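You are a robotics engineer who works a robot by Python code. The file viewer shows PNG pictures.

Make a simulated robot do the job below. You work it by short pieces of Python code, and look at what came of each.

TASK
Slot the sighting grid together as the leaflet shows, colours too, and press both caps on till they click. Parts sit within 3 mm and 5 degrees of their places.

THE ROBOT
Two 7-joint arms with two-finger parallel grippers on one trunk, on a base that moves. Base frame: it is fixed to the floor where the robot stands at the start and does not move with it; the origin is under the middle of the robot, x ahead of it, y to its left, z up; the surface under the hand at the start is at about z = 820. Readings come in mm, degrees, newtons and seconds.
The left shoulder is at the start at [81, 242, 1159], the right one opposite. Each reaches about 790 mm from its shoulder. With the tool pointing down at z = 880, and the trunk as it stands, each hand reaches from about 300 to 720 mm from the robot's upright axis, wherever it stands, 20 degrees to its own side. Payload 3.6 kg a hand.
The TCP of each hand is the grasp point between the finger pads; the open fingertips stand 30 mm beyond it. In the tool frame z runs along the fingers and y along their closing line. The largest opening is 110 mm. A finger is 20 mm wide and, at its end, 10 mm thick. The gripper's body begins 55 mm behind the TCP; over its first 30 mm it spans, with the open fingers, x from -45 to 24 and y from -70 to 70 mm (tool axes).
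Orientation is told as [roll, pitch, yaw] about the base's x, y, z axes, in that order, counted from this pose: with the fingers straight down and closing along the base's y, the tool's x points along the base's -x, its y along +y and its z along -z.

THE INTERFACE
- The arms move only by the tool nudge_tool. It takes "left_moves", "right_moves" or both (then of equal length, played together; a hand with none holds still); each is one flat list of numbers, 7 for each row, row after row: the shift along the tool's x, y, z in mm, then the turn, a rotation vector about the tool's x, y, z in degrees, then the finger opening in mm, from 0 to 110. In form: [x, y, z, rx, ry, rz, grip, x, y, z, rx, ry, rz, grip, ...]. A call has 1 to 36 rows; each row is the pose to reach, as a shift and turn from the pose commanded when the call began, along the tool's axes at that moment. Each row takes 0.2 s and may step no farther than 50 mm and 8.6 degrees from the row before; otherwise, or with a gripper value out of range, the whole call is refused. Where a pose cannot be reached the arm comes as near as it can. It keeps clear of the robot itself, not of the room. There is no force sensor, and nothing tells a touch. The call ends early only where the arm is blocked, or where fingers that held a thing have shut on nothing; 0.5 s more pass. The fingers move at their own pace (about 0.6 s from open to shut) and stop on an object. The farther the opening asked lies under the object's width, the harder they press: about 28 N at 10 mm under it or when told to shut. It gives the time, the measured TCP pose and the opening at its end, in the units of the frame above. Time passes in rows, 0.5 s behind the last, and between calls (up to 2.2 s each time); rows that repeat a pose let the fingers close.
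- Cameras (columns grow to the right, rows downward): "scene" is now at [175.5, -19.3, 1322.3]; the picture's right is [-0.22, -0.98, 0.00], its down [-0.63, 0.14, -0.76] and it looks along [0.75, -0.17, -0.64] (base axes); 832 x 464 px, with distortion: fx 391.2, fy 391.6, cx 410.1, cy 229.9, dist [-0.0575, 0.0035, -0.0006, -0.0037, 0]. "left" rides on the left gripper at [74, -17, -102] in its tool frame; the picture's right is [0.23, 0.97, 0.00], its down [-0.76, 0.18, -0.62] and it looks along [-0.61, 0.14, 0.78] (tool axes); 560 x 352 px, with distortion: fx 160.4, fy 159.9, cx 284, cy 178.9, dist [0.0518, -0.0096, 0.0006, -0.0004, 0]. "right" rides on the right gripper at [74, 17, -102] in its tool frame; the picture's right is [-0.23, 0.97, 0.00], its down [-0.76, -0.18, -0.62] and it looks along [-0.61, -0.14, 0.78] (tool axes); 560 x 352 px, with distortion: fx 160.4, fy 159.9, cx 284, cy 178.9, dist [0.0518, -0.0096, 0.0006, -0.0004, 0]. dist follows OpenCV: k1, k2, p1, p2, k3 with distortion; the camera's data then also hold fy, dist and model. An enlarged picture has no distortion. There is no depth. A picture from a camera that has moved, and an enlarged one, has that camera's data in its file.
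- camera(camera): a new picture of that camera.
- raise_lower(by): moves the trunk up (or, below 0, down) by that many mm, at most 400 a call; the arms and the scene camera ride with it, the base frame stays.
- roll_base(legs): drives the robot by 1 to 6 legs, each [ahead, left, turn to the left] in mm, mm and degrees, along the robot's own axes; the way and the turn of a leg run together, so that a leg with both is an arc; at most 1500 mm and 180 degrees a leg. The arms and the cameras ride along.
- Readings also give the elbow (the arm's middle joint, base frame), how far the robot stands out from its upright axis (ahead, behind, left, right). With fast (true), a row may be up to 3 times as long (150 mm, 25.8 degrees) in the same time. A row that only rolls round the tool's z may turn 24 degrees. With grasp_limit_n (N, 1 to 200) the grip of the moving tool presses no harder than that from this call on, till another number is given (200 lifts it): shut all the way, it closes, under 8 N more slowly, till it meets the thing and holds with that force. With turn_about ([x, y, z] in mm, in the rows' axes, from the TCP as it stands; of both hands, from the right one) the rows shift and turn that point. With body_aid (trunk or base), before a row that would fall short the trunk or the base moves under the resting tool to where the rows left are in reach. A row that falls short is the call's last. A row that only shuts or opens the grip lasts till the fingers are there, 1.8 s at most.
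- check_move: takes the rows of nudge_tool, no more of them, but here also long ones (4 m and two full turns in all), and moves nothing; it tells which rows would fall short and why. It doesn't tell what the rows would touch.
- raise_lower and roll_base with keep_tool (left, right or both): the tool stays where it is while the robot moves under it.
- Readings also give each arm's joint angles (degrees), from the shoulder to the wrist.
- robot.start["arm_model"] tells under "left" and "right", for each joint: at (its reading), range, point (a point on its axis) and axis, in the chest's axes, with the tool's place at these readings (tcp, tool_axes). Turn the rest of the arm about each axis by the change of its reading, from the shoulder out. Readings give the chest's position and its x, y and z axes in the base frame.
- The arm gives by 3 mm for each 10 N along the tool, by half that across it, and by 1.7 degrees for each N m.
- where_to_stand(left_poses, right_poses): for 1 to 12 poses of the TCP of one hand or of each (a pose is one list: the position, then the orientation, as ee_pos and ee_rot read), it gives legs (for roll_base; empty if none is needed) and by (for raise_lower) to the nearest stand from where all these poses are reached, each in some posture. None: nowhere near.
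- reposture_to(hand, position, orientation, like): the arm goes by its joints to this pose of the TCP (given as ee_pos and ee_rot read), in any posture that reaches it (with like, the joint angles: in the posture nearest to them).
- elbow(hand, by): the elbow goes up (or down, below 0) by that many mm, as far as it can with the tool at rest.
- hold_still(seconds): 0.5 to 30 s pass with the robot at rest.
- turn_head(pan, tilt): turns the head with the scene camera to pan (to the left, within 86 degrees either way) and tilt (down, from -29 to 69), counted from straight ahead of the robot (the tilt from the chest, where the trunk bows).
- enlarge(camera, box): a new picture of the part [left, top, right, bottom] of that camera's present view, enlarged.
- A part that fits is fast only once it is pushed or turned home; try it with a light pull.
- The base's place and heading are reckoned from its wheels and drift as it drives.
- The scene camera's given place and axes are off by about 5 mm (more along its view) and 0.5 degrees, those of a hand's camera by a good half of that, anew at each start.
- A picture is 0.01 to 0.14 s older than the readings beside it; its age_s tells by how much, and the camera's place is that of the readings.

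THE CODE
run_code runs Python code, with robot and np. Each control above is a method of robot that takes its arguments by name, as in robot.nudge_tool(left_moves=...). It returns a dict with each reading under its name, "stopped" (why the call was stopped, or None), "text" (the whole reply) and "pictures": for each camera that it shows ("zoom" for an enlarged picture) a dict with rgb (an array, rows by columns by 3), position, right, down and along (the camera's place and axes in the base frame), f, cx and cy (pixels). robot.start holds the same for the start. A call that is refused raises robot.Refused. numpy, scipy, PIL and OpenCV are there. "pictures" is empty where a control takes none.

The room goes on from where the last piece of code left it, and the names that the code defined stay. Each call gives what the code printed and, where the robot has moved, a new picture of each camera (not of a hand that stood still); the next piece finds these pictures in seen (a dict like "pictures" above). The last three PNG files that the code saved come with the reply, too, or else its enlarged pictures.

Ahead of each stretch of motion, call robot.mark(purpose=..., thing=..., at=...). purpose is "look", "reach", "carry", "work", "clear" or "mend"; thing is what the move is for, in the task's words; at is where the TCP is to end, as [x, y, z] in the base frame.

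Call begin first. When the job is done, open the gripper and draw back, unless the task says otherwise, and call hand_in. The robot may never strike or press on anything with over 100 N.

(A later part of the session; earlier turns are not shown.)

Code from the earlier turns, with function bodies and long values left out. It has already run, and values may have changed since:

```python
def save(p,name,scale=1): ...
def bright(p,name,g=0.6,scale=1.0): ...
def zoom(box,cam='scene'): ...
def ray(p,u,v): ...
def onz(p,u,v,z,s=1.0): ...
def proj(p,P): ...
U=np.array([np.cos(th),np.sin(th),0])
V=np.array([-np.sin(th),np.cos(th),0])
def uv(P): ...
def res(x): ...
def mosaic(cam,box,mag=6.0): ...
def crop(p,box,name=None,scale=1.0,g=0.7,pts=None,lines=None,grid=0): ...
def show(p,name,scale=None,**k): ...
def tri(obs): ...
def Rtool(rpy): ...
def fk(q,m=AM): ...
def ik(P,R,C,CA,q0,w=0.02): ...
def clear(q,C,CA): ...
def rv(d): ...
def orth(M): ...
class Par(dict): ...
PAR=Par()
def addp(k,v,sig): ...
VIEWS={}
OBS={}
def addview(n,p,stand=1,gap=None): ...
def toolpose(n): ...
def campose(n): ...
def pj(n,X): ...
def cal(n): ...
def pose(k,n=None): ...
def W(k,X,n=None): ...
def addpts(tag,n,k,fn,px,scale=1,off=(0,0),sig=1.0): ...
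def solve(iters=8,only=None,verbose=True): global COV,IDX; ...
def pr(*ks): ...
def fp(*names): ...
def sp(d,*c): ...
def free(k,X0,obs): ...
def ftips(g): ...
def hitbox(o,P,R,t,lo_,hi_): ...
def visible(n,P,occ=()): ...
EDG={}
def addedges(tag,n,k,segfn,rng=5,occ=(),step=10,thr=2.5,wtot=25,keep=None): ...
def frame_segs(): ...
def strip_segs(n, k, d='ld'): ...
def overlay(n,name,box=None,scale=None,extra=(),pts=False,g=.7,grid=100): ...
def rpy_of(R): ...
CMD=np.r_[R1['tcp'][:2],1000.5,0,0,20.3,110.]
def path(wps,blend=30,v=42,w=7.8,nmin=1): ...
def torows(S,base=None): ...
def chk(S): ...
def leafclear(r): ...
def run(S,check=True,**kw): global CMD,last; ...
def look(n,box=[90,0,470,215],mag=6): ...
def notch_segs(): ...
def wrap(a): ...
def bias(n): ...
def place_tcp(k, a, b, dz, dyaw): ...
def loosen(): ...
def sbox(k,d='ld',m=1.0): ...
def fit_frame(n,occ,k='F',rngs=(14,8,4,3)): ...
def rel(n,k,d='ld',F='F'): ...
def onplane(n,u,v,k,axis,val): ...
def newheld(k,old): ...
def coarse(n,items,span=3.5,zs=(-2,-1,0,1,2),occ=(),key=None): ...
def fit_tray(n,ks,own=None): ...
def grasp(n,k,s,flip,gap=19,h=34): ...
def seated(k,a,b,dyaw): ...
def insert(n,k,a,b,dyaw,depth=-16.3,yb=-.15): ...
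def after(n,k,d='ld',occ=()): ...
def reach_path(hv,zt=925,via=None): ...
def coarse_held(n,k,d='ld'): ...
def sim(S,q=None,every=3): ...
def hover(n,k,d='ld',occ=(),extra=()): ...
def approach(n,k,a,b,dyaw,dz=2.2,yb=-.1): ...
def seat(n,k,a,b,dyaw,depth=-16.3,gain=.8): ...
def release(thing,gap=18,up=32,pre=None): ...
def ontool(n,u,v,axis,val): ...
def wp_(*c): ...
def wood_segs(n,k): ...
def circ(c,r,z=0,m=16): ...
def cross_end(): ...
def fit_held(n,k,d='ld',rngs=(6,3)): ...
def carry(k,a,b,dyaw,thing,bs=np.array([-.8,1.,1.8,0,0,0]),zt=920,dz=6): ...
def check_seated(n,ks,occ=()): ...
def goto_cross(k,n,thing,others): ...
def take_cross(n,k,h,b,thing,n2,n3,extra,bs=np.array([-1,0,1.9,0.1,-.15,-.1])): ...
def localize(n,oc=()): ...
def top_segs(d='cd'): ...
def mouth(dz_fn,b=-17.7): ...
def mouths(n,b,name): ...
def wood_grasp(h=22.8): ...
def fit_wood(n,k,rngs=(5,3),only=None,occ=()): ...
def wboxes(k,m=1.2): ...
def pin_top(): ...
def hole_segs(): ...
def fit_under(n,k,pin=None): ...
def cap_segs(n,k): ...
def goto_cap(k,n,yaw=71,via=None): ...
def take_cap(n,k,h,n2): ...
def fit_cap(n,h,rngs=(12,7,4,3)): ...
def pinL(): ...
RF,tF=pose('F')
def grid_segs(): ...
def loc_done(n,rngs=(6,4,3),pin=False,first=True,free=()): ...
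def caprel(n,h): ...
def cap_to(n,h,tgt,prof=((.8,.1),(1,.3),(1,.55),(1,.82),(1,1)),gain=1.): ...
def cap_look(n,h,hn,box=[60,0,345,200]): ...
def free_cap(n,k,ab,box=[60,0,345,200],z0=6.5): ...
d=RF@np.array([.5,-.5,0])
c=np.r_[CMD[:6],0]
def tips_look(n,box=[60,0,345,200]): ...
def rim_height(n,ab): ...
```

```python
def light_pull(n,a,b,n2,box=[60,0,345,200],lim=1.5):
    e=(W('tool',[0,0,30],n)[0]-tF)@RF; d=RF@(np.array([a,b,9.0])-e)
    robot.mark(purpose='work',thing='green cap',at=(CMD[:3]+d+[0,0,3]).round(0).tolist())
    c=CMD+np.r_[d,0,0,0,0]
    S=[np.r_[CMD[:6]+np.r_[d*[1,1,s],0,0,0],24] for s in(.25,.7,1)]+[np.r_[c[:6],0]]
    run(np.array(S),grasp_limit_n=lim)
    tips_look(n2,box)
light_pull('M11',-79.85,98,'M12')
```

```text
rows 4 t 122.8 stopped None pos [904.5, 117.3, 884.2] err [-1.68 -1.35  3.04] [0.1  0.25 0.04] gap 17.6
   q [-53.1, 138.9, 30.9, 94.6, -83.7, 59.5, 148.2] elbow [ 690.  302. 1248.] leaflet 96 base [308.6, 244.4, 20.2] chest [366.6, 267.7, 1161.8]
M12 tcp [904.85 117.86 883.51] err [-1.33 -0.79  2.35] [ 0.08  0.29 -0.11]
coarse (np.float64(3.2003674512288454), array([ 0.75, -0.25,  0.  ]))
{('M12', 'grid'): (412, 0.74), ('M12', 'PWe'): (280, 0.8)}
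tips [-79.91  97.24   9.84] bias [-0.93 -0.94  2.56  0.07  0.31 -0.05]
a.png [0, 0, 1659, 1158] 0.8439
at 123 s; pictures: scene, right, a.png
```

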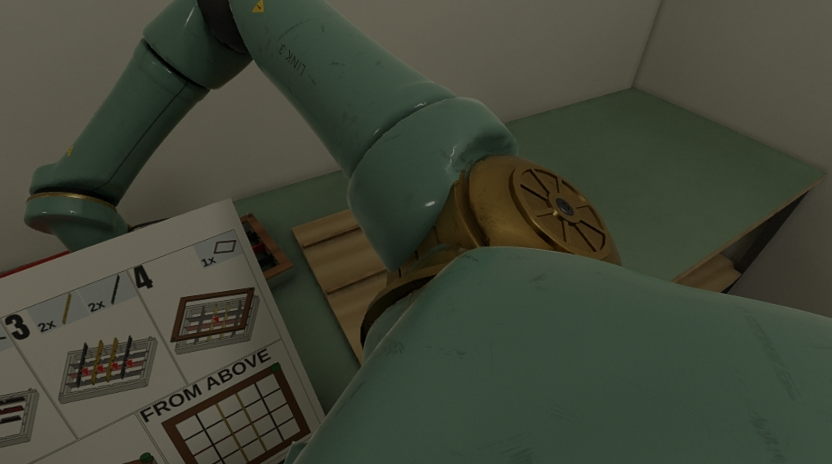

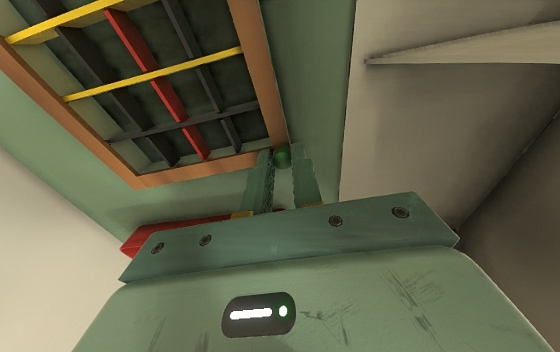

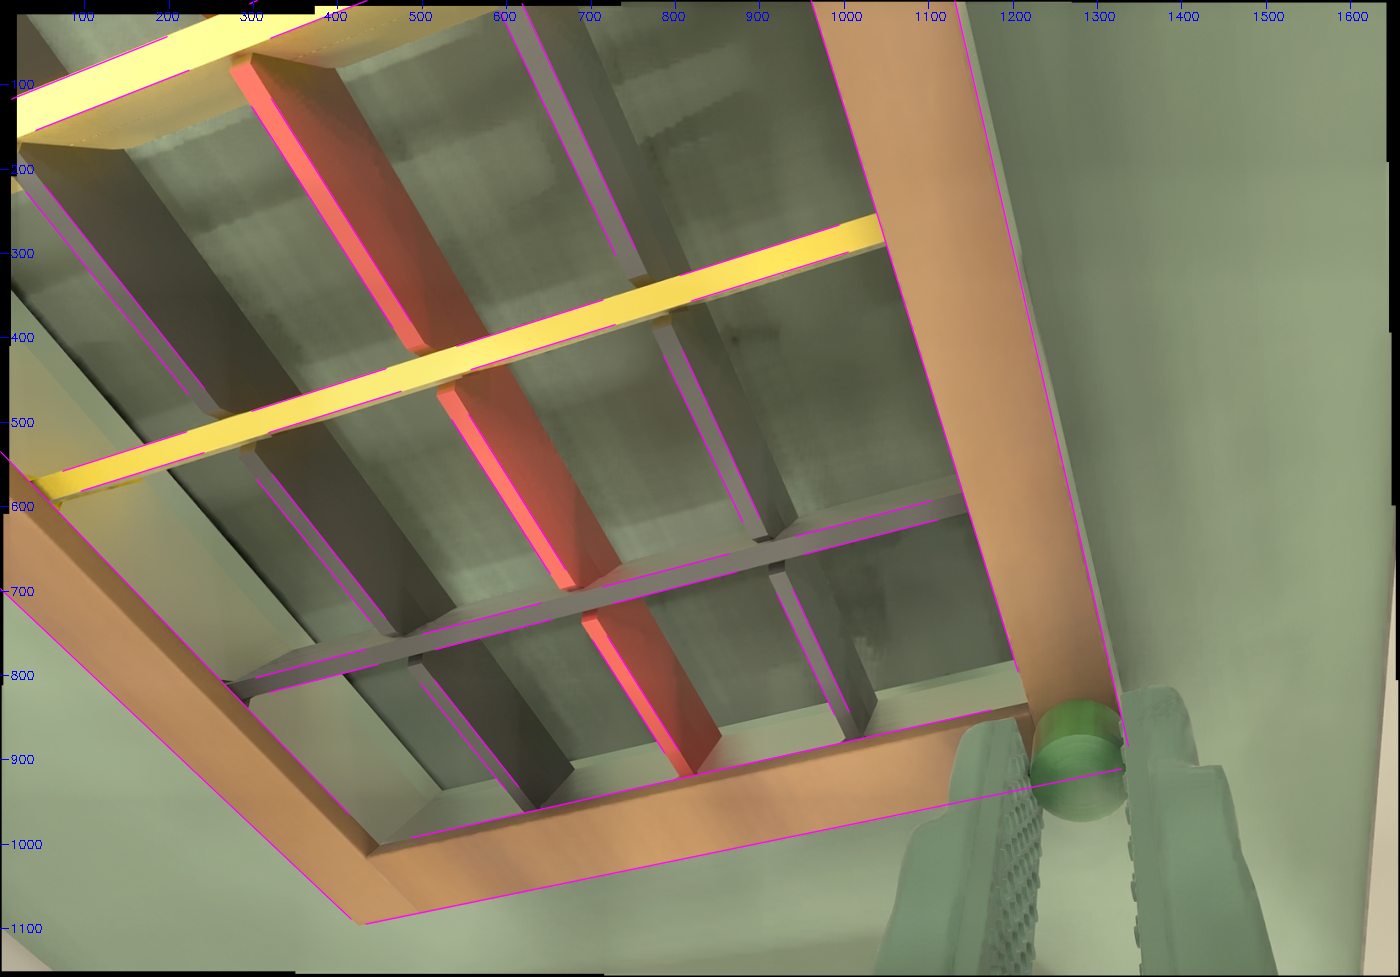

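```python
rim_height('M12',[-80,98])
run(np.array([CMD+[0,0,z,0,0,0,0] for z in(1,2.3,3.5)]))
free_cap('M13','PK1c',[-80,98],z0=6.5); rim_height('M13',[-80,98]); pr('n_M13')
```

```text
M12 rim if centred 4.78 16 0.72
rows 3 t 123.6 stopped None pos [905.9, 116.7, 883.7] err [-0.28 -1.95 -0.96] [0.1  0.35 0.04] gap 18.1
   q [-52.9, 139.0, 30.9, 94.8, -83.7, 59.7, 148.3] elbow [ 690.  304. 1249.] leaflet 97 base [308.7, 244.4, 20.2] chest [368.1, 267.0, 1161.1]
M13 tcp [905.89 119.1  884.45] err [-0.29  0.45 -0.21] [0.01 0.36 0.02]
coarse (np.float64(3.2469282567334727), array([-0.5 , -1.25,  0.  ]))
{('M13', 'grid'): (409, 0.78), ('M13', 'PWe'): (280, 0.81)}
{('M13', 'PK1ce'): (36, 0.22)}
{('M13', 'PK1ce'): (36, 0.22)}
PK1c [905.27 117.84 849.38  -0.33   0.02   0.  ] +- [0.15 0.16 0.34 0.31 0.43 0.  ]
cap rim centre [-79.89  97.6    5.5 ] top [-79.91  97.68  18.5 ] bias [-0.9  -0.72 -0.18  0.05  0.4   0.04]
tips [-79.94  97.41  10.6 ]
rim height if centred [-79.82  97.96   4.94]
a.png [1130, 756, 1430, 1006] 3.5
M13 rim if centred 4.79 16 0.81
n_M13 [-0.61 -1.16  0.03 -0.03  0.05  0.02] +-
at 124 s; pictures: scene, a.png, b.png
```

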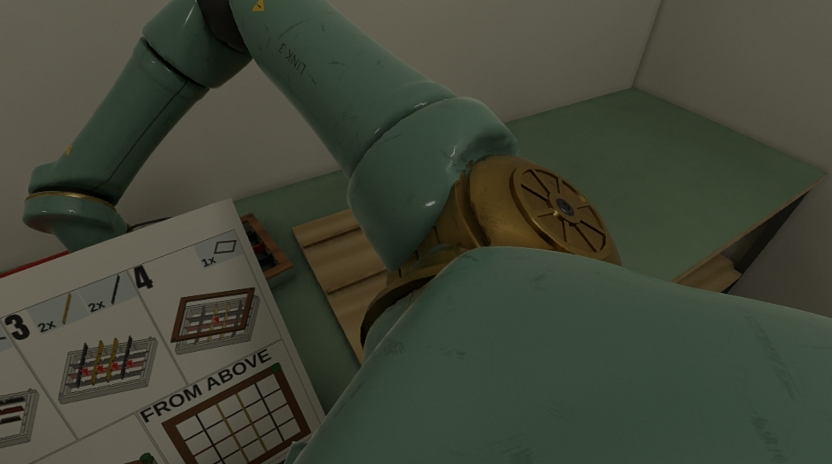

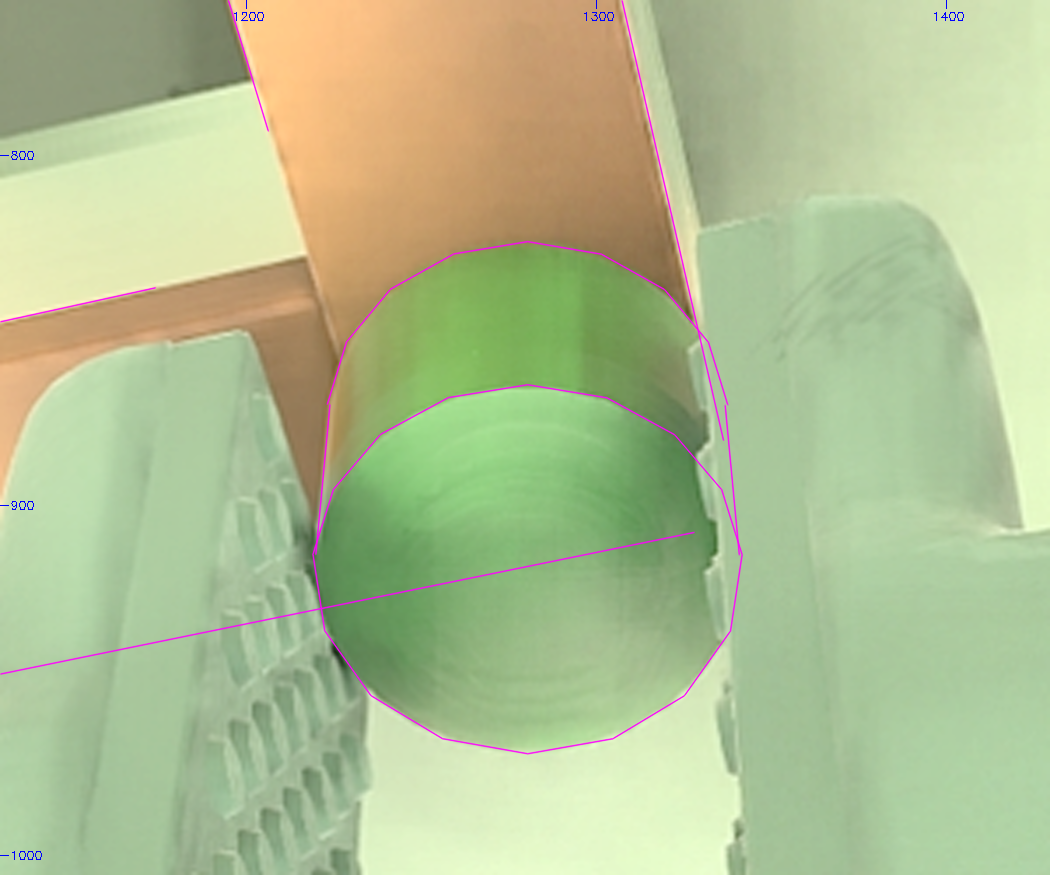

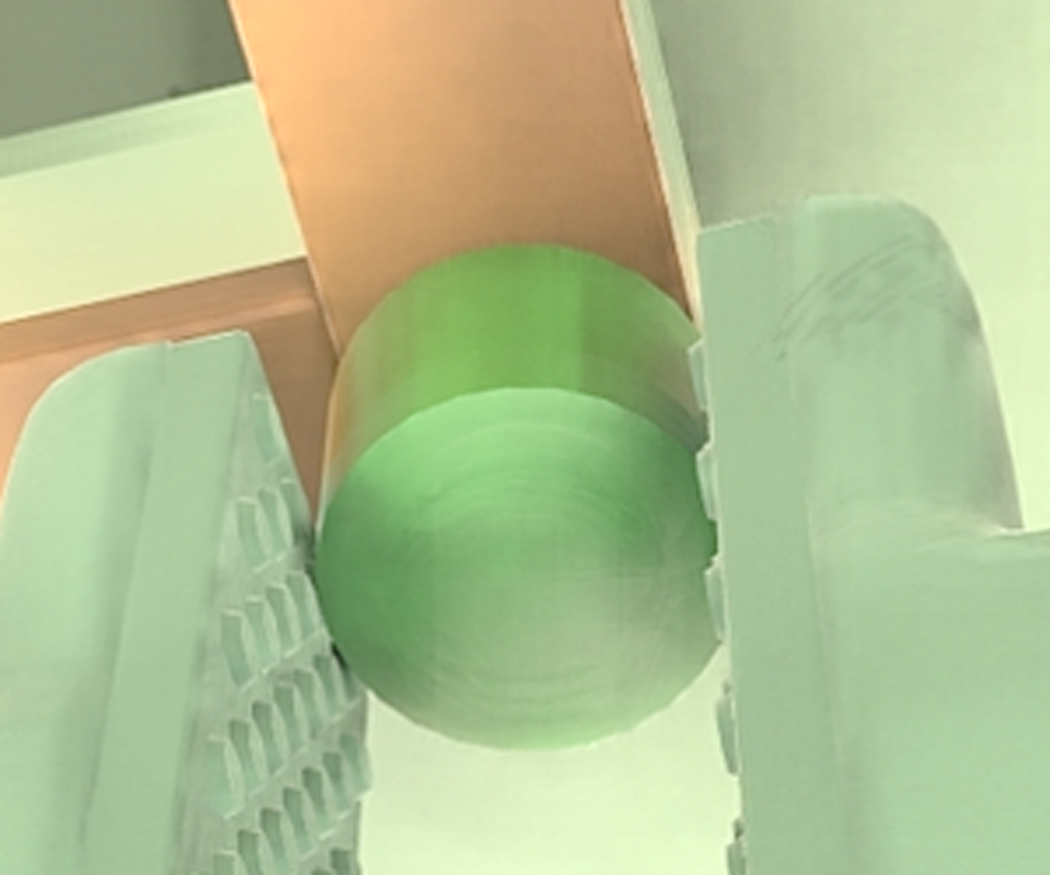

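```python
release('green cap',gap=32,up=24)
def goto_cap(k,n,yaw=71,via=None):
    hv=np.r_[W(k,[0,0,56])[0]+[1.2,.8,-2.5],0,0,yaw,32]
    S=reach_path(hv,zt=925,via=via); sim(S,every=4); t2=chk(np.vstack([S,hv-[0,0,26,0,0,0,0]])); assert t2.startswith('every row'),t2
    robot.mark(purpose='reach',thing='green cap',at=(hv[:3]-[0,0,20]).round(0).tolist())
    run(S,grasp_limit_n=200); look(n,[215,70,350,200]); coarse(n,[(k,cap_segs(n,k)())],zs=(0,))
    for rng in(4,3):
        addedges(k+'e',n,k,cap_segs(n,k),rng,step=5,wtot=20); solve(only=['n_'+n],verbose=rng==3)
    pr('n_'+n); print('bias',bias(n)); overlay(n,'a.png')
goto_cap('K2','N1',via=(790*U+320*V)[:2])
```

```text
rows 4 t 125.0 stopped None pos [905.5, 117.9, 910.0] err [-0.68 -0.75  1.34] [-0.1  -0.05  0.14] gap 32.0
   q [-49.6, 137.6, 31.8, 96.1, -84.5, 63.2, 147.0] elbow [ 691.  295. 1261.] leaflet 99 base [308.6, 244.4, 20.2] chest [366.4, 267.9, 1161.9]
   3 [-34. 121.  19. 105. -92.  68. 138.] 0.0 clear 114 elbow [ 679.  186. 1262.]
   7 [ 13. 120. -38. 117. -89.  57. 124.] 0.0 clear 168 elbow [ 611.   84. 1298.]
   11 [ 34. 135. -78. 125. -78.  40. 103.] 0.0 clear 287 elbow [ 520.   43. 1345.]
   15 [  44.  144. -107.  116.  -60.   35.   62.] 0.0 clear 301 elbow [ 452.   18. 1349.]
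   17 [  47.  138. -113.  114.  -61.   30.   64.] 0.0 clear 301 elbow [ 469.    6. 1325.]
rows 18 t 129.8 stopped None pos [514.1, -317.7, 883.4] err [-1.44 -1.48  0.57] [ 0.   0.3 -0.1] gap 32.0
   q [54.9, 141.6, -113.2, 113.9, -74.2, 37.1, 70.2] elbow [ 438.   -7. 1314.] leaflet 301 base [308.6, 244.4, 20.2] chest [366.5, 267.7, 1161.6]
N1 tcp [ 514.72 -317.02  883.93] err [-0.82 -0.8   1.1 ] [ 0.03  0.13 -0.08]
coarse (np.float64(2.769247644661758), array([-0.5 ,  0.75,  0.  ]))
{('N1', 'K2e'): (55, 0.78)}
n_N1 [-0.4   0.81  0.03  0.02  0.   -0.  ] +- [0.09 0.12 0.26 0.07 0.07 0.07]
bias [-1.22  0.02  1.13  0.04  0.11 -0.08]
a.png [0, 0, 815, 769] 1.4304
at 130 s; pictures: scene, right, a.png
```

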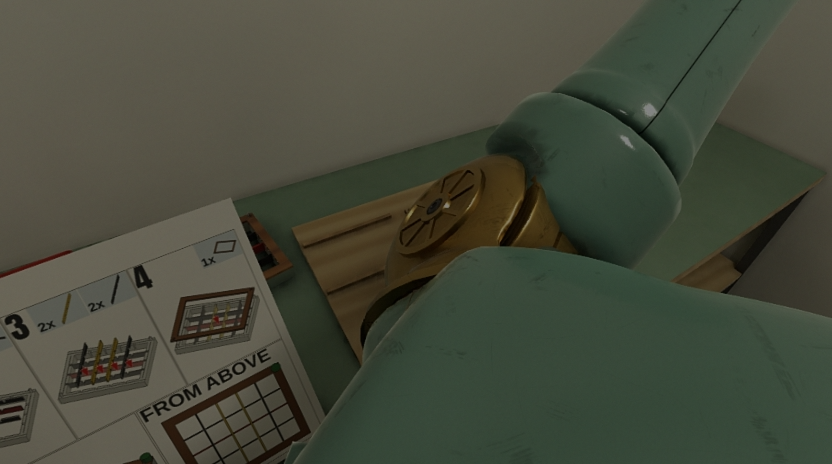

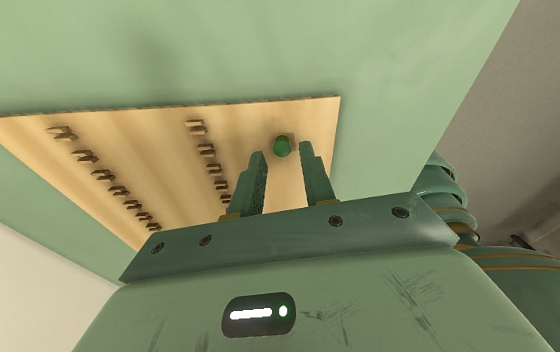

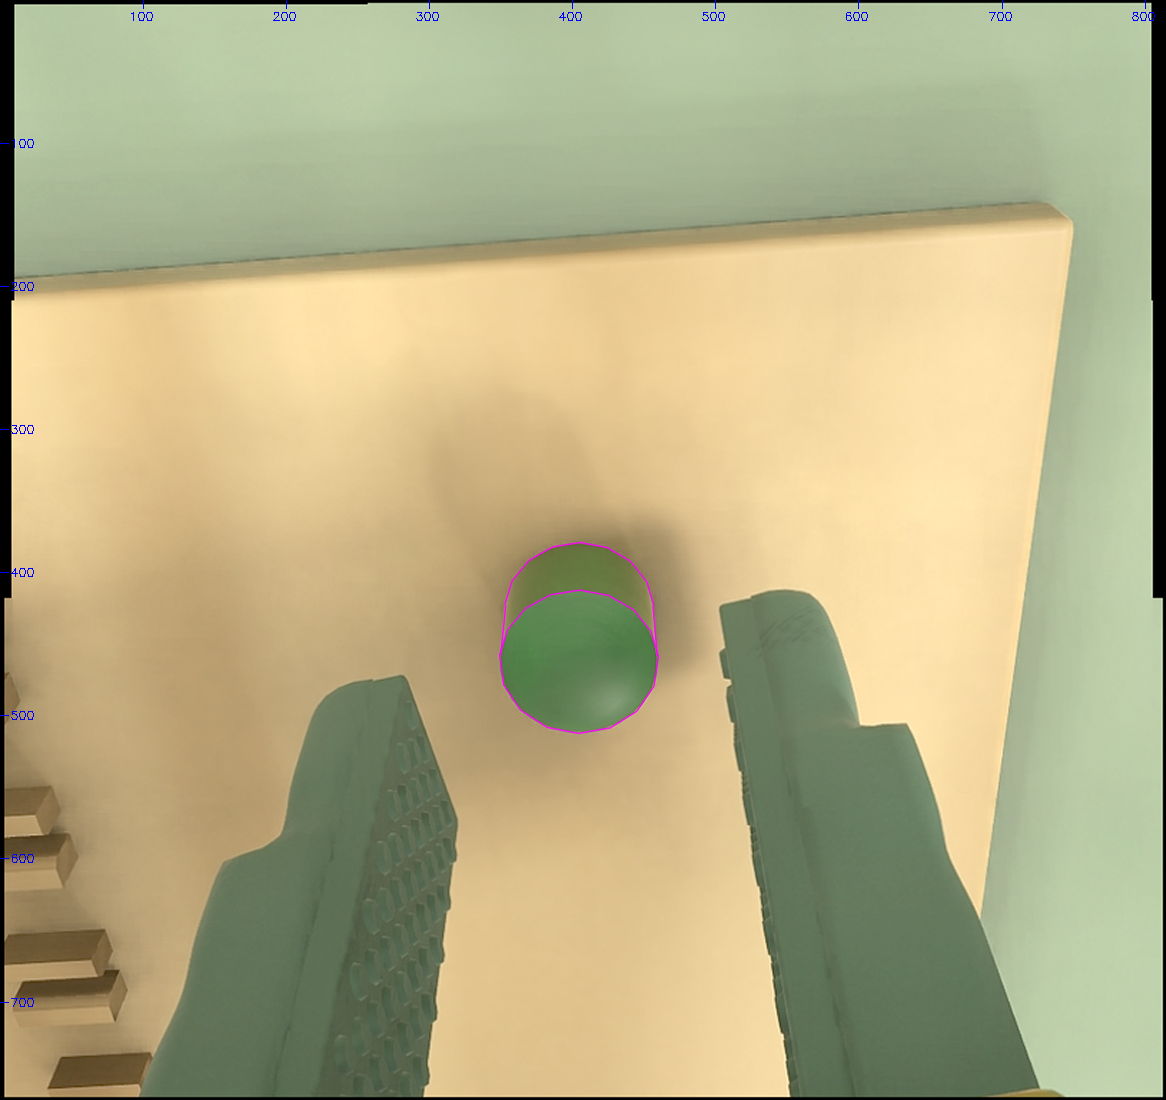

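```python
take_cap('N1','K2','h_K2','N2')
T=place_tcp('h_K2',80,-98,19,90); T[3:5]=0; T-=np.array([-.9,.2,1.5,0.1,0,0]); print(T)
S=path([np.r_[CMD[:2],912,CMD[3:]],np.r_[T[:2],922,T[3:],0],np.r_[T,0]],blend=[24,14],v=40)
t2=chk(np.vstack([S,S[-1]-[0,0,26,0,0,0,0]])); assert t2.startswith('every row'),t2
robot.mark(purpose='carry',thing='green cap',at=(T[:3]-[0,0,13]).round(0).tolist())
run(S)
BX=[230,80,560,240]
N3=look('N3',BX); fit_cap('N3','h_K2',(4,3)); pr('h_K2'); loc_done('N3'); caprel('N3','h_K2'); overlay('N3','a.png',extra=[('F',pin_top())])
def side(name):
    z=zoom([215,185,354,262]); crop(z,[100,80,340,260],name,5,g=.6); return z
Z3=side('c.png')
```

```text
rows 5 t 131.5 stopped None pos [514.8, -318.2, 863.4] err [-0.76 -1.17  0.7 ] [ 0.04  0.41 -0.1 ] gap 16.9
   q [55.9, 138.4, -115.9, 112.4, -74.8, 34.1, 72.3] elbow [ 451.  -13. 1301.] leaflet 301 base [308.7, 244.4, 20.2] chest [366.4, 267.7, 1161.6]
N2 tcp [ 514.75 -317.29  863.73] err [-0.81 -0.25  1.03] [ 0.1   0.3  -0.18]
{('N2', 'h_K2e'): (32, 0.18)}
h_K2 [ -0.07   0.   -34.27   0.01   0.08  -0.  ] +- [0.19 0.08 0.32 0.25 0.21 0.  ]
b.png [0, 0, 609, 538] 2
[ 993.1  -119.55  895.65   -0.1     0.     70.86]
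rows 17 t 136.1 stopped None pos [991.0, -120.4, 896.2] err [-2.1  -0.85  0.55] [ 0.2  -0.1   0.04] gap 16.9
   q [-57.9, 124.2, 26.8, 58.0, -72.3, 73.1, 94.5] elbow [ 702.  229. 1206.] leaflet 204 base [308.7, 244.4, 20.2] chest [366.7, 267.8, 1161.7]
N3 tcp [ 991.3  -117.98  896.82] err [-1.79  1.57  1.17] [ 0.08 -0.09 -0.08]
{('N3', 'h_K2e'): (32, 0.99)}
h_K2 [ -0.25   0.01 -34.21  -0.03   0.19   0.  ] +- [0.15 0.07 0.26 0.23 0.18 0.  ]
coarse (np.float64(3.465447457609738), array([ 1.  , -1.25, -1.  ]))
{('N3', 'h_K2e'): (32, 0.99), ('N3', 'grid'): (129, 0.54), ('N3', 'PWe'): (196, 0.55)}
cap rim centre [ 80.17 -98.11  18.23] top [ 80.14 -98.09  31.23] bias [-0.75  0.22  0.67  0.02 -0.08  0.01]
a.png [0, 0, 1895, 950] 0.7388
at 136 s; pictures: scene, right, b.png, a.png, c.png
```

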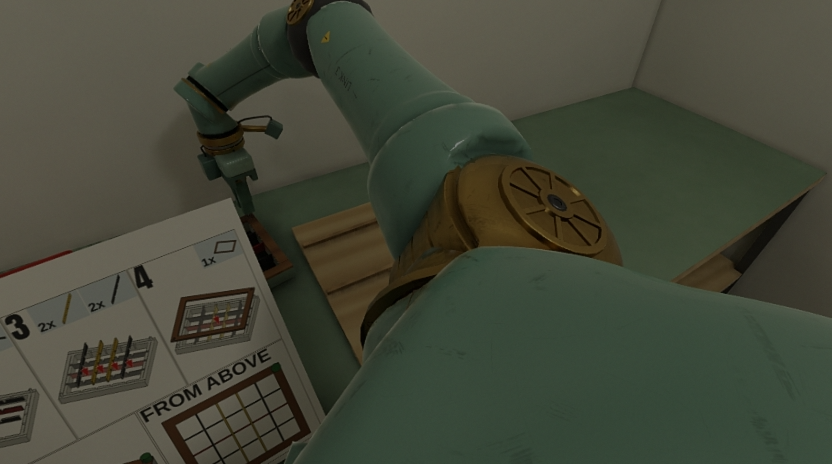

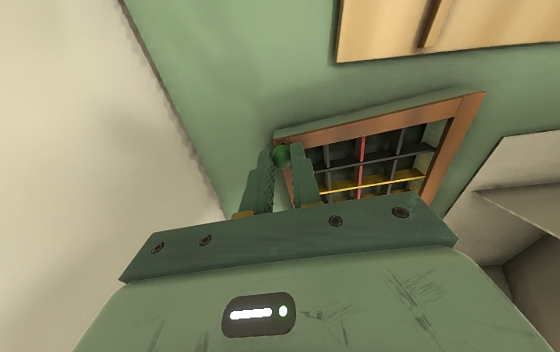

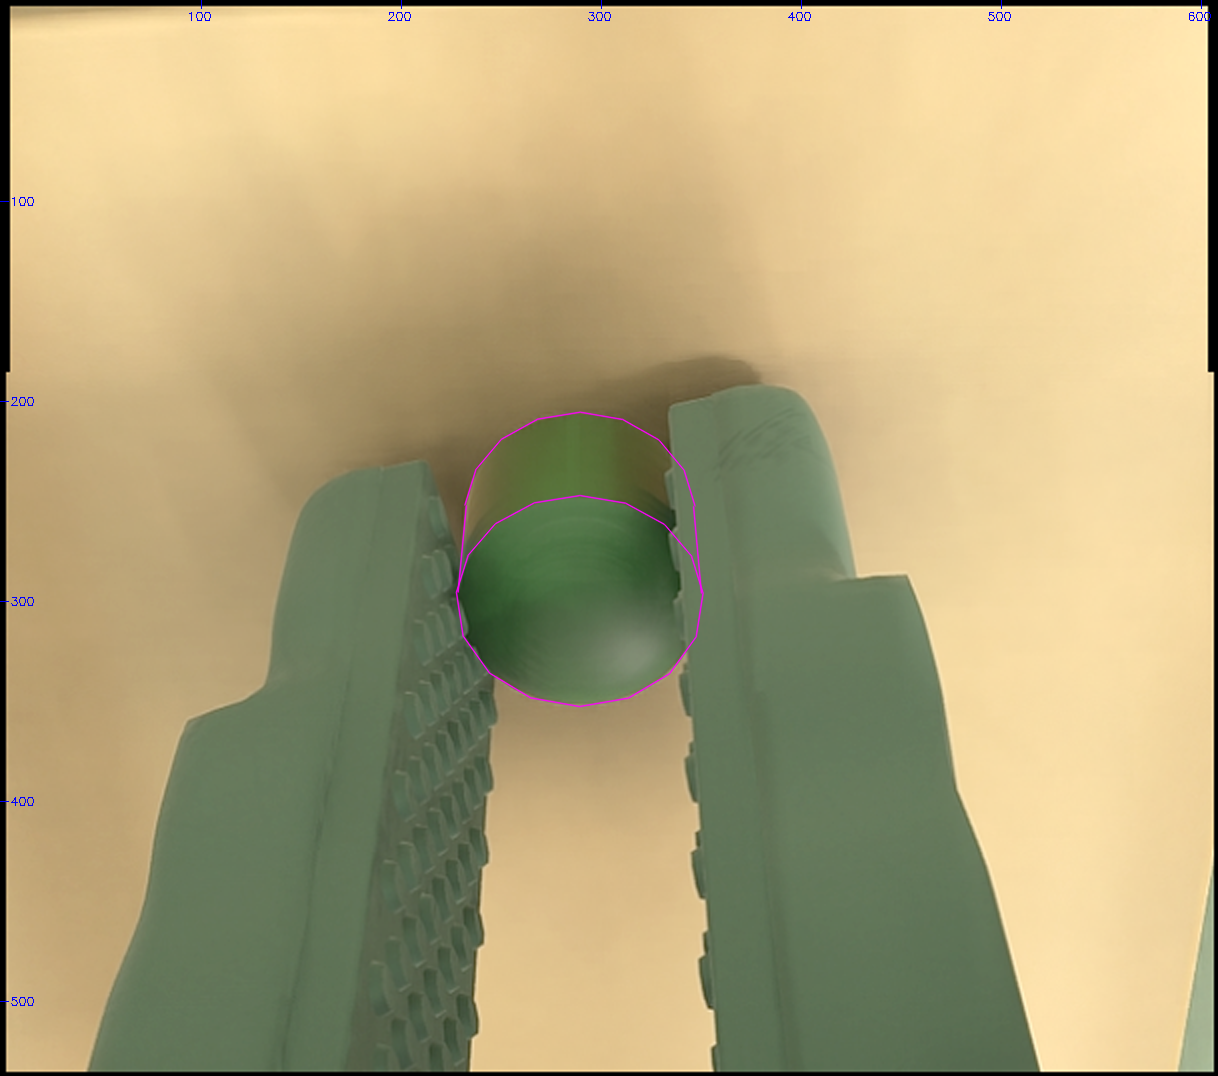

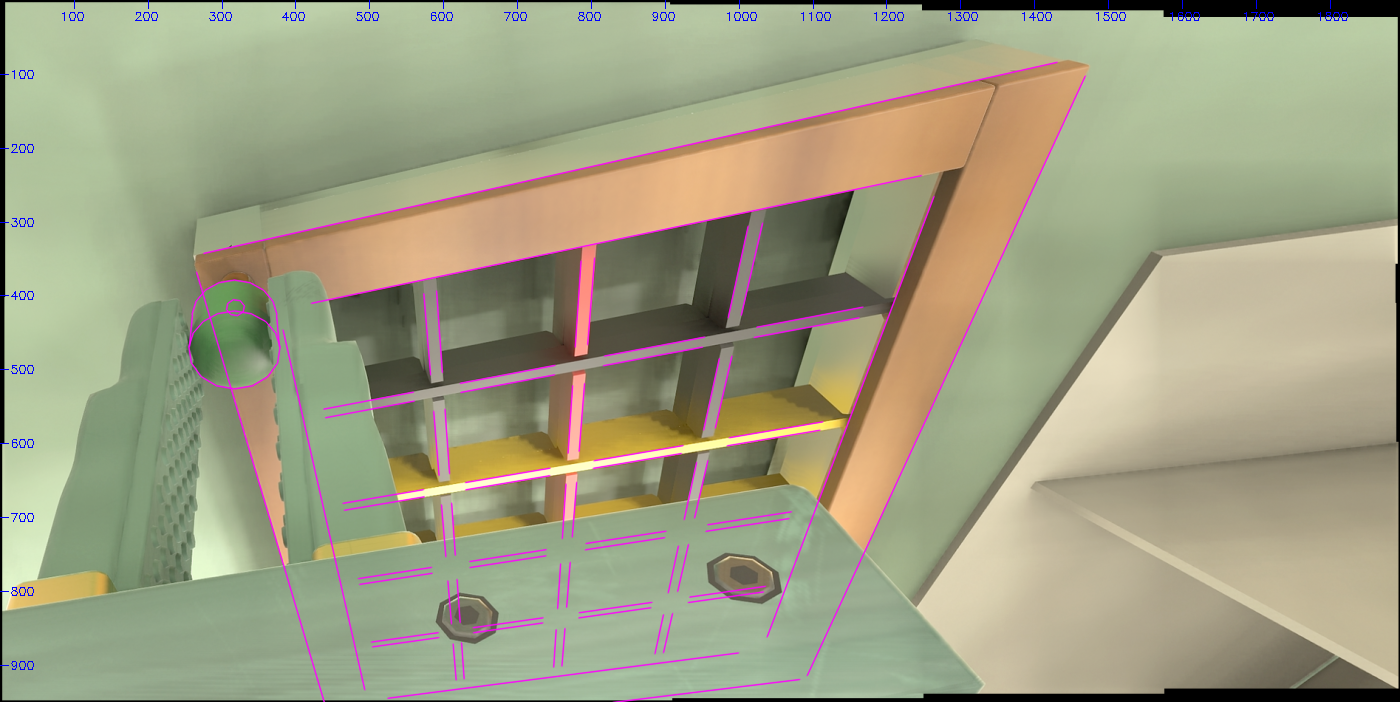

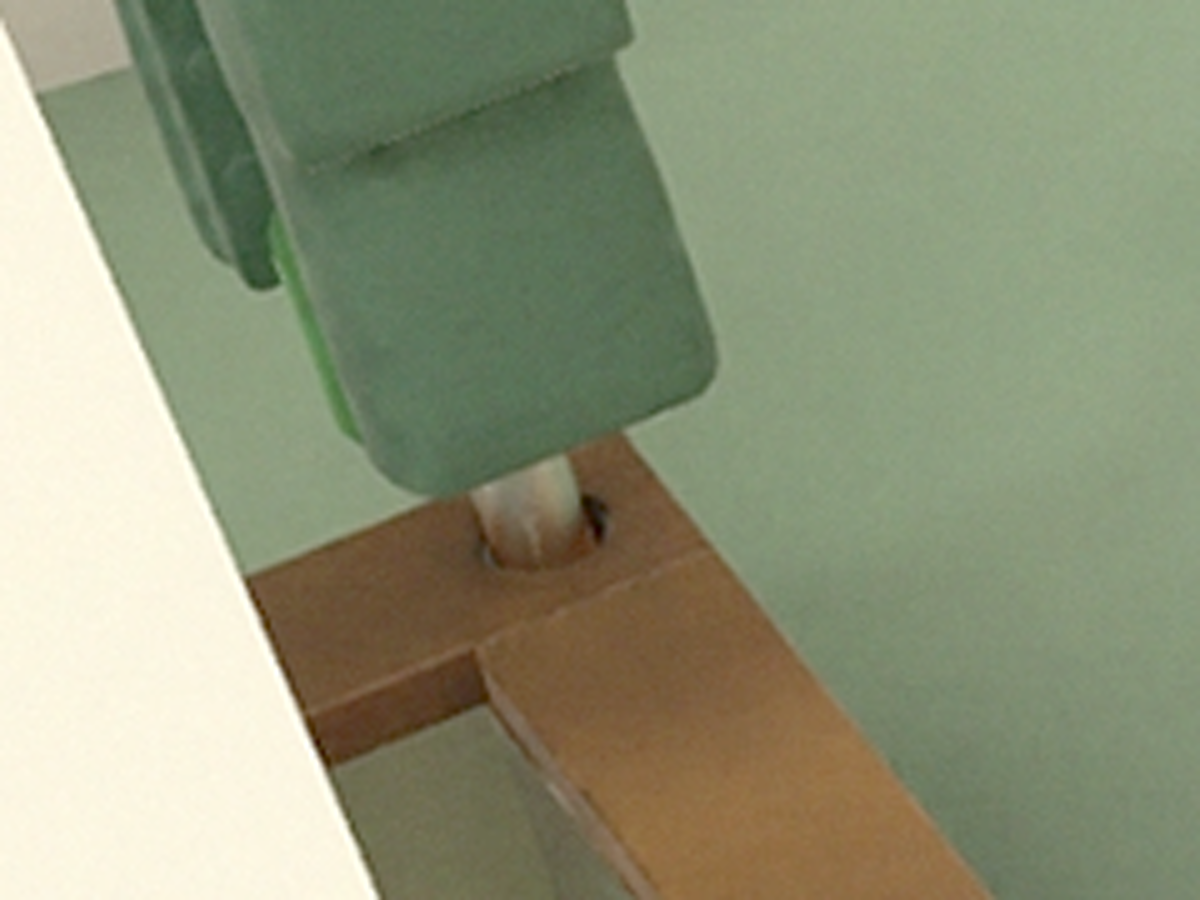

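```python
for t in [t for t in OBS if t[0]=='N3']: del OBS[t]
cap_to('N3','h_K2',[80.1,-98.1,8.5]); cap_look('N4','h_K2','h_K2b',BX)
e=(W('h_K2b',[[0,0,0]],'N4')[0]-tF)@RF; bfree=bias('N4')[2]
assert e[2]<10.5 and np.hypot(e[0]-80,e[1]+98.2)<1.2
robot.mark(purpose='work',thing='green cap',at=W('F',[80,-98,39.5])[0].round(0).tolist())
cap_to('N4','h_K2b',[80.05,-98.25,5.3-10],prof=((.8,.1),(1,.27),(1,.45),(1,.65),(1,.85),(1,1))); cap_look('N5','h_K2b','h_K2c',BX); rim_height('N5',[80,-98])
```

```text
shift [-0.07  0.01 -9.73]
rows 5 t 137.3 stopped None pos [993.9, -120.8, 887.9] err [ 0.86 -1.28  1.98] [ 0.3  -0.1  -0.06] gap 16.9
   q [-59.8, 124.6, 27.4, 57.0, -71.3, 72.2, 94.2] elbow [ 702.  231. 1202.] leaflet 199 base [308.6, 244.4, 20.2] chest [366.6, 267.8, 1161.7]
N4 tcp [ 993.01 -118.98  886.11] err [-0.03  0.53  0.19] [ 0.2  -0.03 -0.03]
{('N4', 'h_K2be'): (32, 0.74)}
h_K2b [ -0.32   0.01 -34.3   -0.02   0.13   0.  ] +- [0.17 0.08 0.29 0.25 0.28 0.  ]
coarse (np.float64(3.5332432342465374), array([-0.5 , -0.25,  1.  ]))
{('N4', 'h_K2be'): (32, 0.74), ('N4', 'grid'): (110, 0.5), ('N4', 'PWe'): (200, 0.45)}
cap rim centre [ 80.43 -98.02   8.98] top [ 80.46 -98.    21.98] bias [-0.28  0.14  1.15  0.28 -0.07  0.04]
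cap rim centre [ 80.43 -98.1    8.89] top [ 80.46 -98.08  21.89] bias [-0.28  0.14  1.15  0.28 -0.07  0.04]
a.png [0, 0, 1895, 950] 0.7388
shift [ -0.38  -0.15 -13.59]
rows 6 t 138.6 stopped None pos [992.1, -120.3, 883.2] err [-0.53 -0.76 10.87] [-0.4   0.   -0.16] gap 16.9
   q [-60.6, 124.7, 27.5, 57.0, -71.0, 70.9, 95.0] elbow [ 705.  235. 1200.] leaflet 199 base [308.7, 244.3, 20.2] chest [365.5, 268.3, 1162.2]
N5 tcp [ 991.18 -119.59  884.4 ] err [-1.45 -0.05 12.07] [-0.32  0.02 -0.06]
{('N5', 'h_K2ce'): (33, 0.22)}
h_K2c [ -0.37   0.01 -34.19   0.11   0.13   0.  ] +- [0.17 0.08 0.29 0.25 0.27 0.  ]
coarse (np.float64(3.5583337546450977), array([ 0.75,  0.5 , -1.  ]))
{('N5', 'h_K2ce'): (33, 0.22), ('N5', 'grid'): (106, 0.52), ('N5', 'PWe'): (209, 0.51)}
cap rim centre [ 79.99 -98.34   5.53] top [ 79.87 -98.31  18.53] bias [-0.73  0.24 11.38 -0.39  0.   -0.07]
cap rim centre [ 79.99 -98.39   5.64] top [ 79.9  -98.36  18.64] bias [-0.73  0.24 11.38 -0.39  0.   -0.07]
a.png [0, 0, 1895, 950] 0.7388
N5 rim if centred 4.84 16 0.2
at 139 s; pictures: scene, right, a.png, b.png
```

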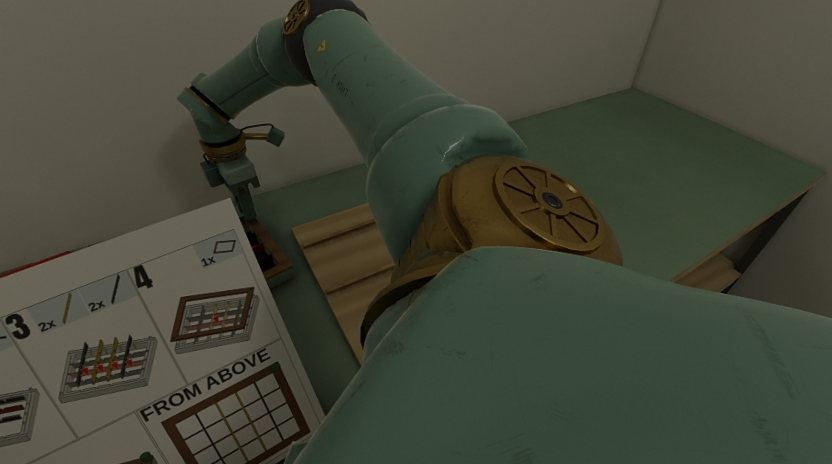

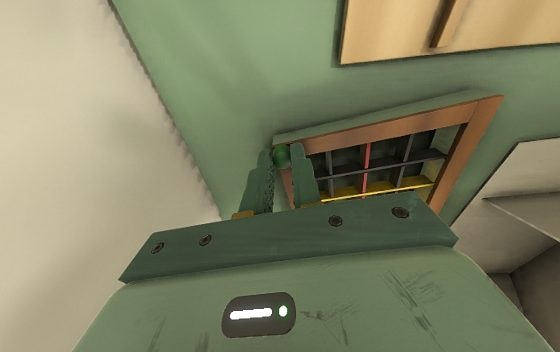

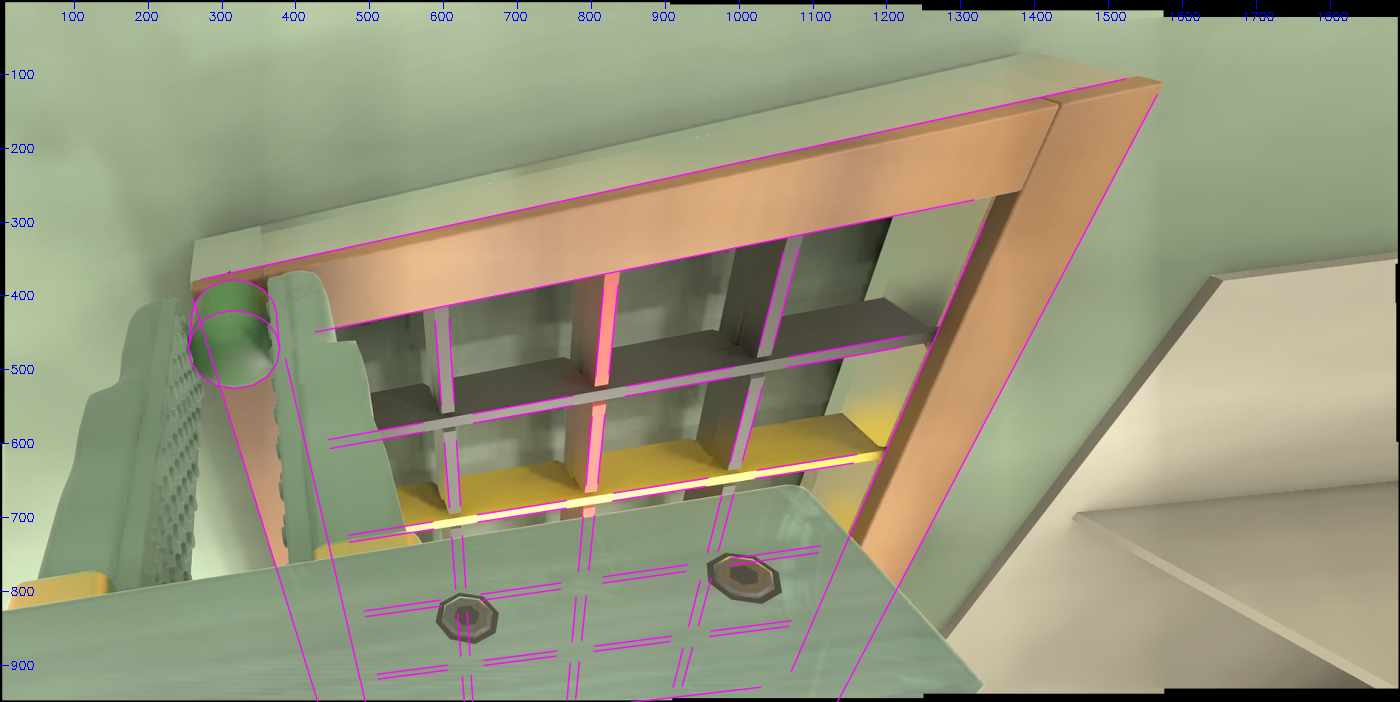

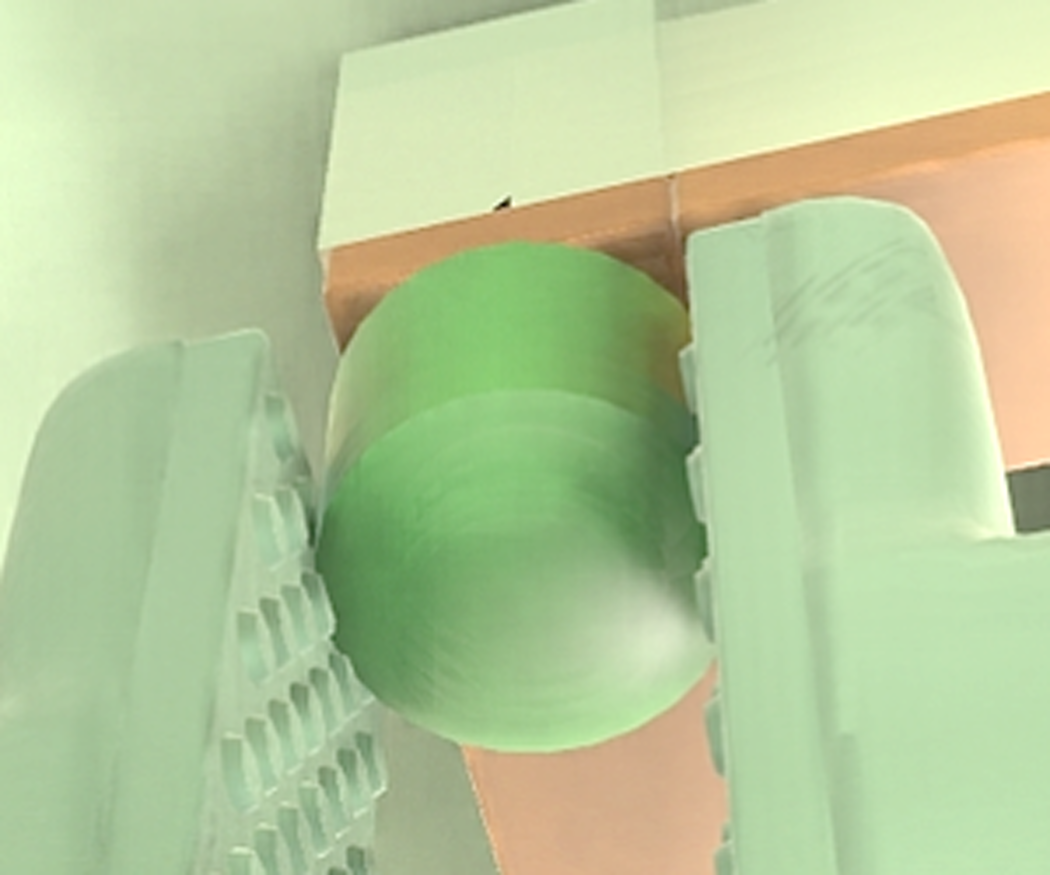

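```python
run(np.array([CMD+[0,0,z,0,0,0,0] for z in(3,7,9.2)]))
run(np.array([CMD+[0,0,.5,0,0,0,0]]),grasp_limit_n=1.5)
free_cap('N6','PK2',[80,-98],BX,z0=5.6); rim_height('N6',[80,-98])
```

```text
rows 3 t 139.4 stopped None pos [992.4, -120.4, 883.2] err [-0.23 -0.86  1.67] [ 0.1  -0.1  -0.06] gap 16.9
   q [-60.3, 124.7, 27.3, 57.1, -70.9, 71.4, 94.6] elbow [ 705.  235. 1200.] leaflet 198 base [308.6, 244.4, 20.2] chest [367.5, 268.0, 1162.0]
rows 1 t 140.0 stopped None pos [992.4, -120.3, 883.1] err [-0.23 -0.76  1.07] [ 0.1   0.   -0.06] gap 17.5
   q [-60.2, 124.7, 27.1, 57.2, -71.0, 71.4, 94.8] elbow [ 705.  233. 1201.] leaflet 198 base [308.7, 244.4, 20.2] chest [367.9, 267.7, 1162.2]
N6 tcp [ 991.9  -118.75  883.75] err [-0.73  0.79  1.72] [ 0.08  0.12 -0.1 ]
coarse (np.float64(3.5158879280610704), array([ 0.25, -0.75,  0.  ]))
{('N6', 'grid'): (106, 0.5), ('N6', 'PWe'): (206, 0.49)}
{('N6', 'PK2e'): (35, 0.15)}
{('N6', 'PK2e'): (35, 0.15)}
PK2 [ 991.99 -119.66  849.38   -0.12    0.18   -0.  ] +- [0.15 0.16 0.33 0.29 0.45 0.  ]
cap rim centre [ 79.91 -98.33   5.51] top [ 79.94 -98.29  18.51] bias [-0.48  0.33  1.49  0.04  0.1  -0.  ]
tips [ 79.93 -97.91   9.64]
rim height if centred [ 80.   -98.     4.96]
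a.png [166, 310, 466, 560] 3.5
N6 rim if centred 4.83 16 0.16
at 140 s; pictures: scene, a.png, b.png
```

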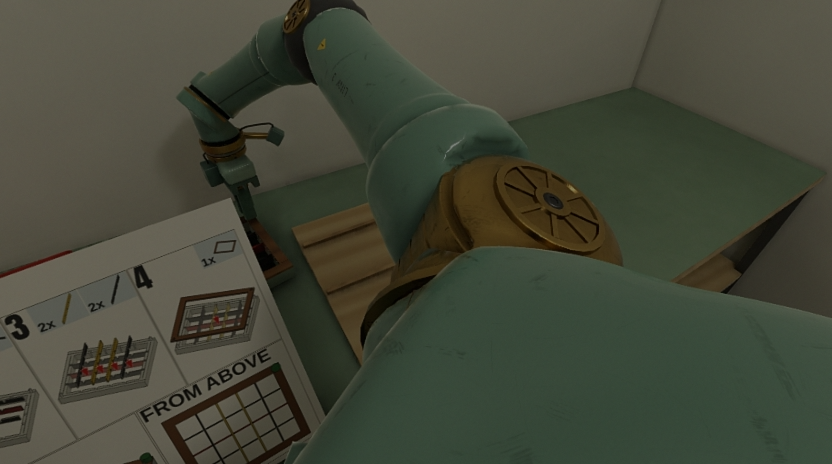

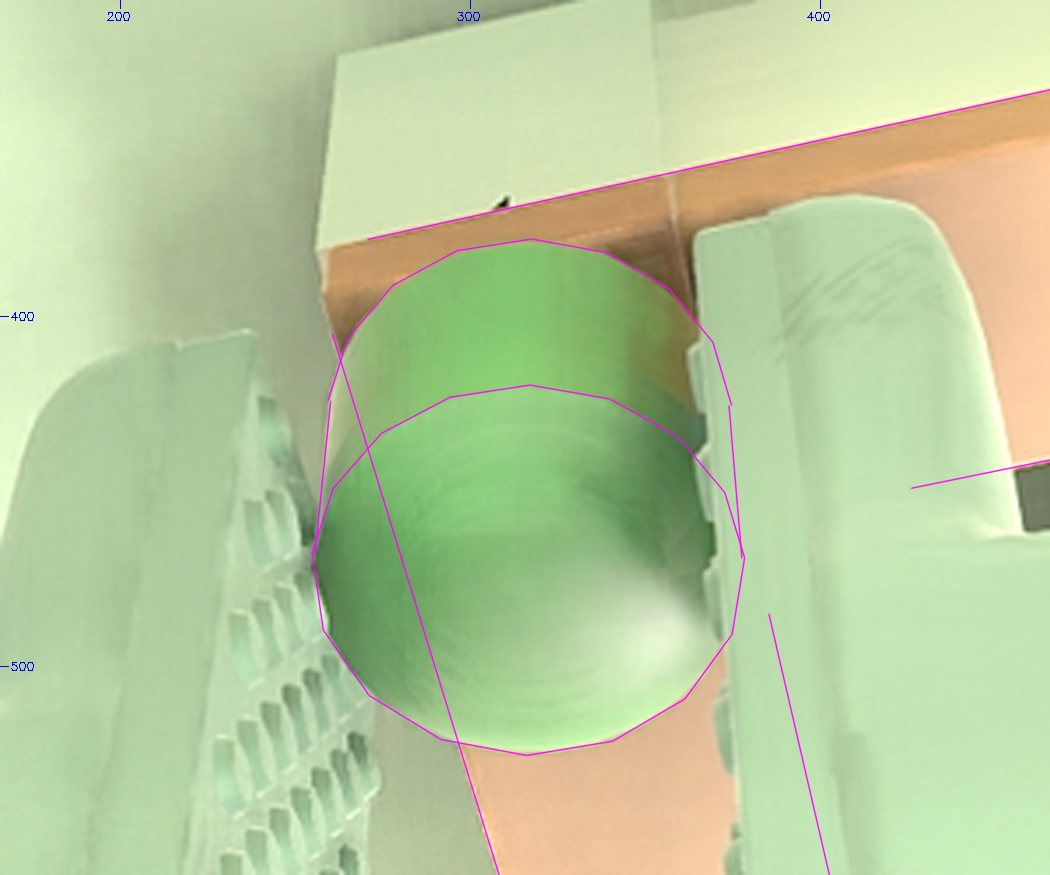

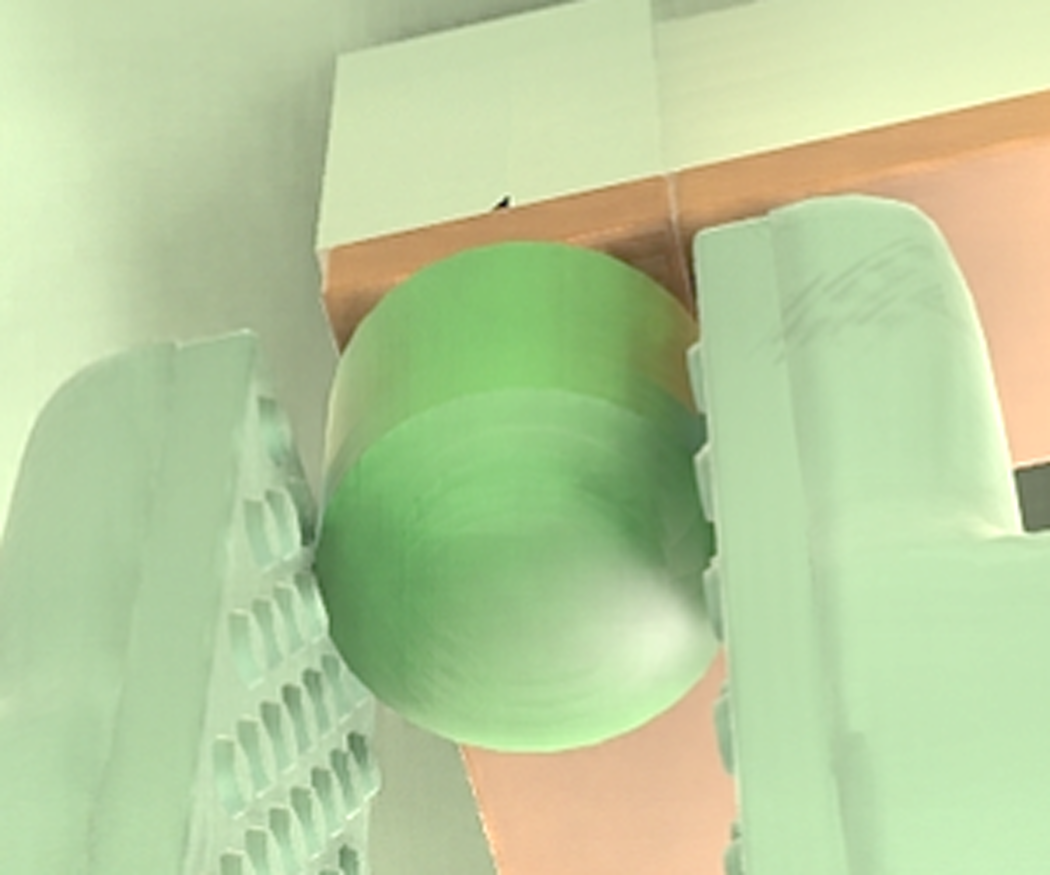

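```python
run(np.array([CMD+[0,0,z,0,0,0,0] for z in(1,2.3,3.5)]))
free_cap('N7','PK2b',[80,-98],BX,z0=6.5); rim_height('N7',[80,-98]); pr('n_N7')
```

```text
rows 3 t 141.2 stopped None pos [990.9, -119.5, 886.1] err [-1.73  0.04  0.57] [ 0.1  -0.1  -0.06] gap 17.7
   q [-59.5, 124.6, 26.9, 57.5, -71.2, 71.6, 94.7] elbow [ 702.  233. 1204.] leaflet 199 base [308.7, 244.4, 20.2] chest [368.2, 267.8, 1161.5]
N7 tcp [ 991.07 -119.82  886.68] err [-1.56 -0.28  1.16] [0.06 0.02 0.  ]
coarse (np.float64(3.4849472196328333), array([ 0.75,  0.5 , -1.  ]))
{('N7', 'grid'): (109, 0.49), ('N7', 'PWe'): (203, 0.59)}
{('N7', 'PK2be'): (33, 0.18)}
{('N7', 'PK2be'): (33, 0.18)}
PK2b [ 992.03 -119.75  849.65   -0.06    0.04   -0.  ] +- [0.14 0.16 0.34 0.31 0.45 0.  ]
cap rim centre [ 79.98 -98.41   5.77] top [ 79.98 -98.39  18.77] bias [-0.61 -0.16  0.7   0.03 -0.01 -0.03]
tips [ 79.98 -98.36  12.35]
rim height if centred [ 80.07 -98.02   5.1 ]
a.png [167, 304, 467, 554] 3.5
N7 rim if centred 4.95 16 0.27
n_N7 [ 0.96  0.12 -0.45  0.01 -0.04 -0.03] +-
at 141 s; pictures: scene, a.png, b.png
```

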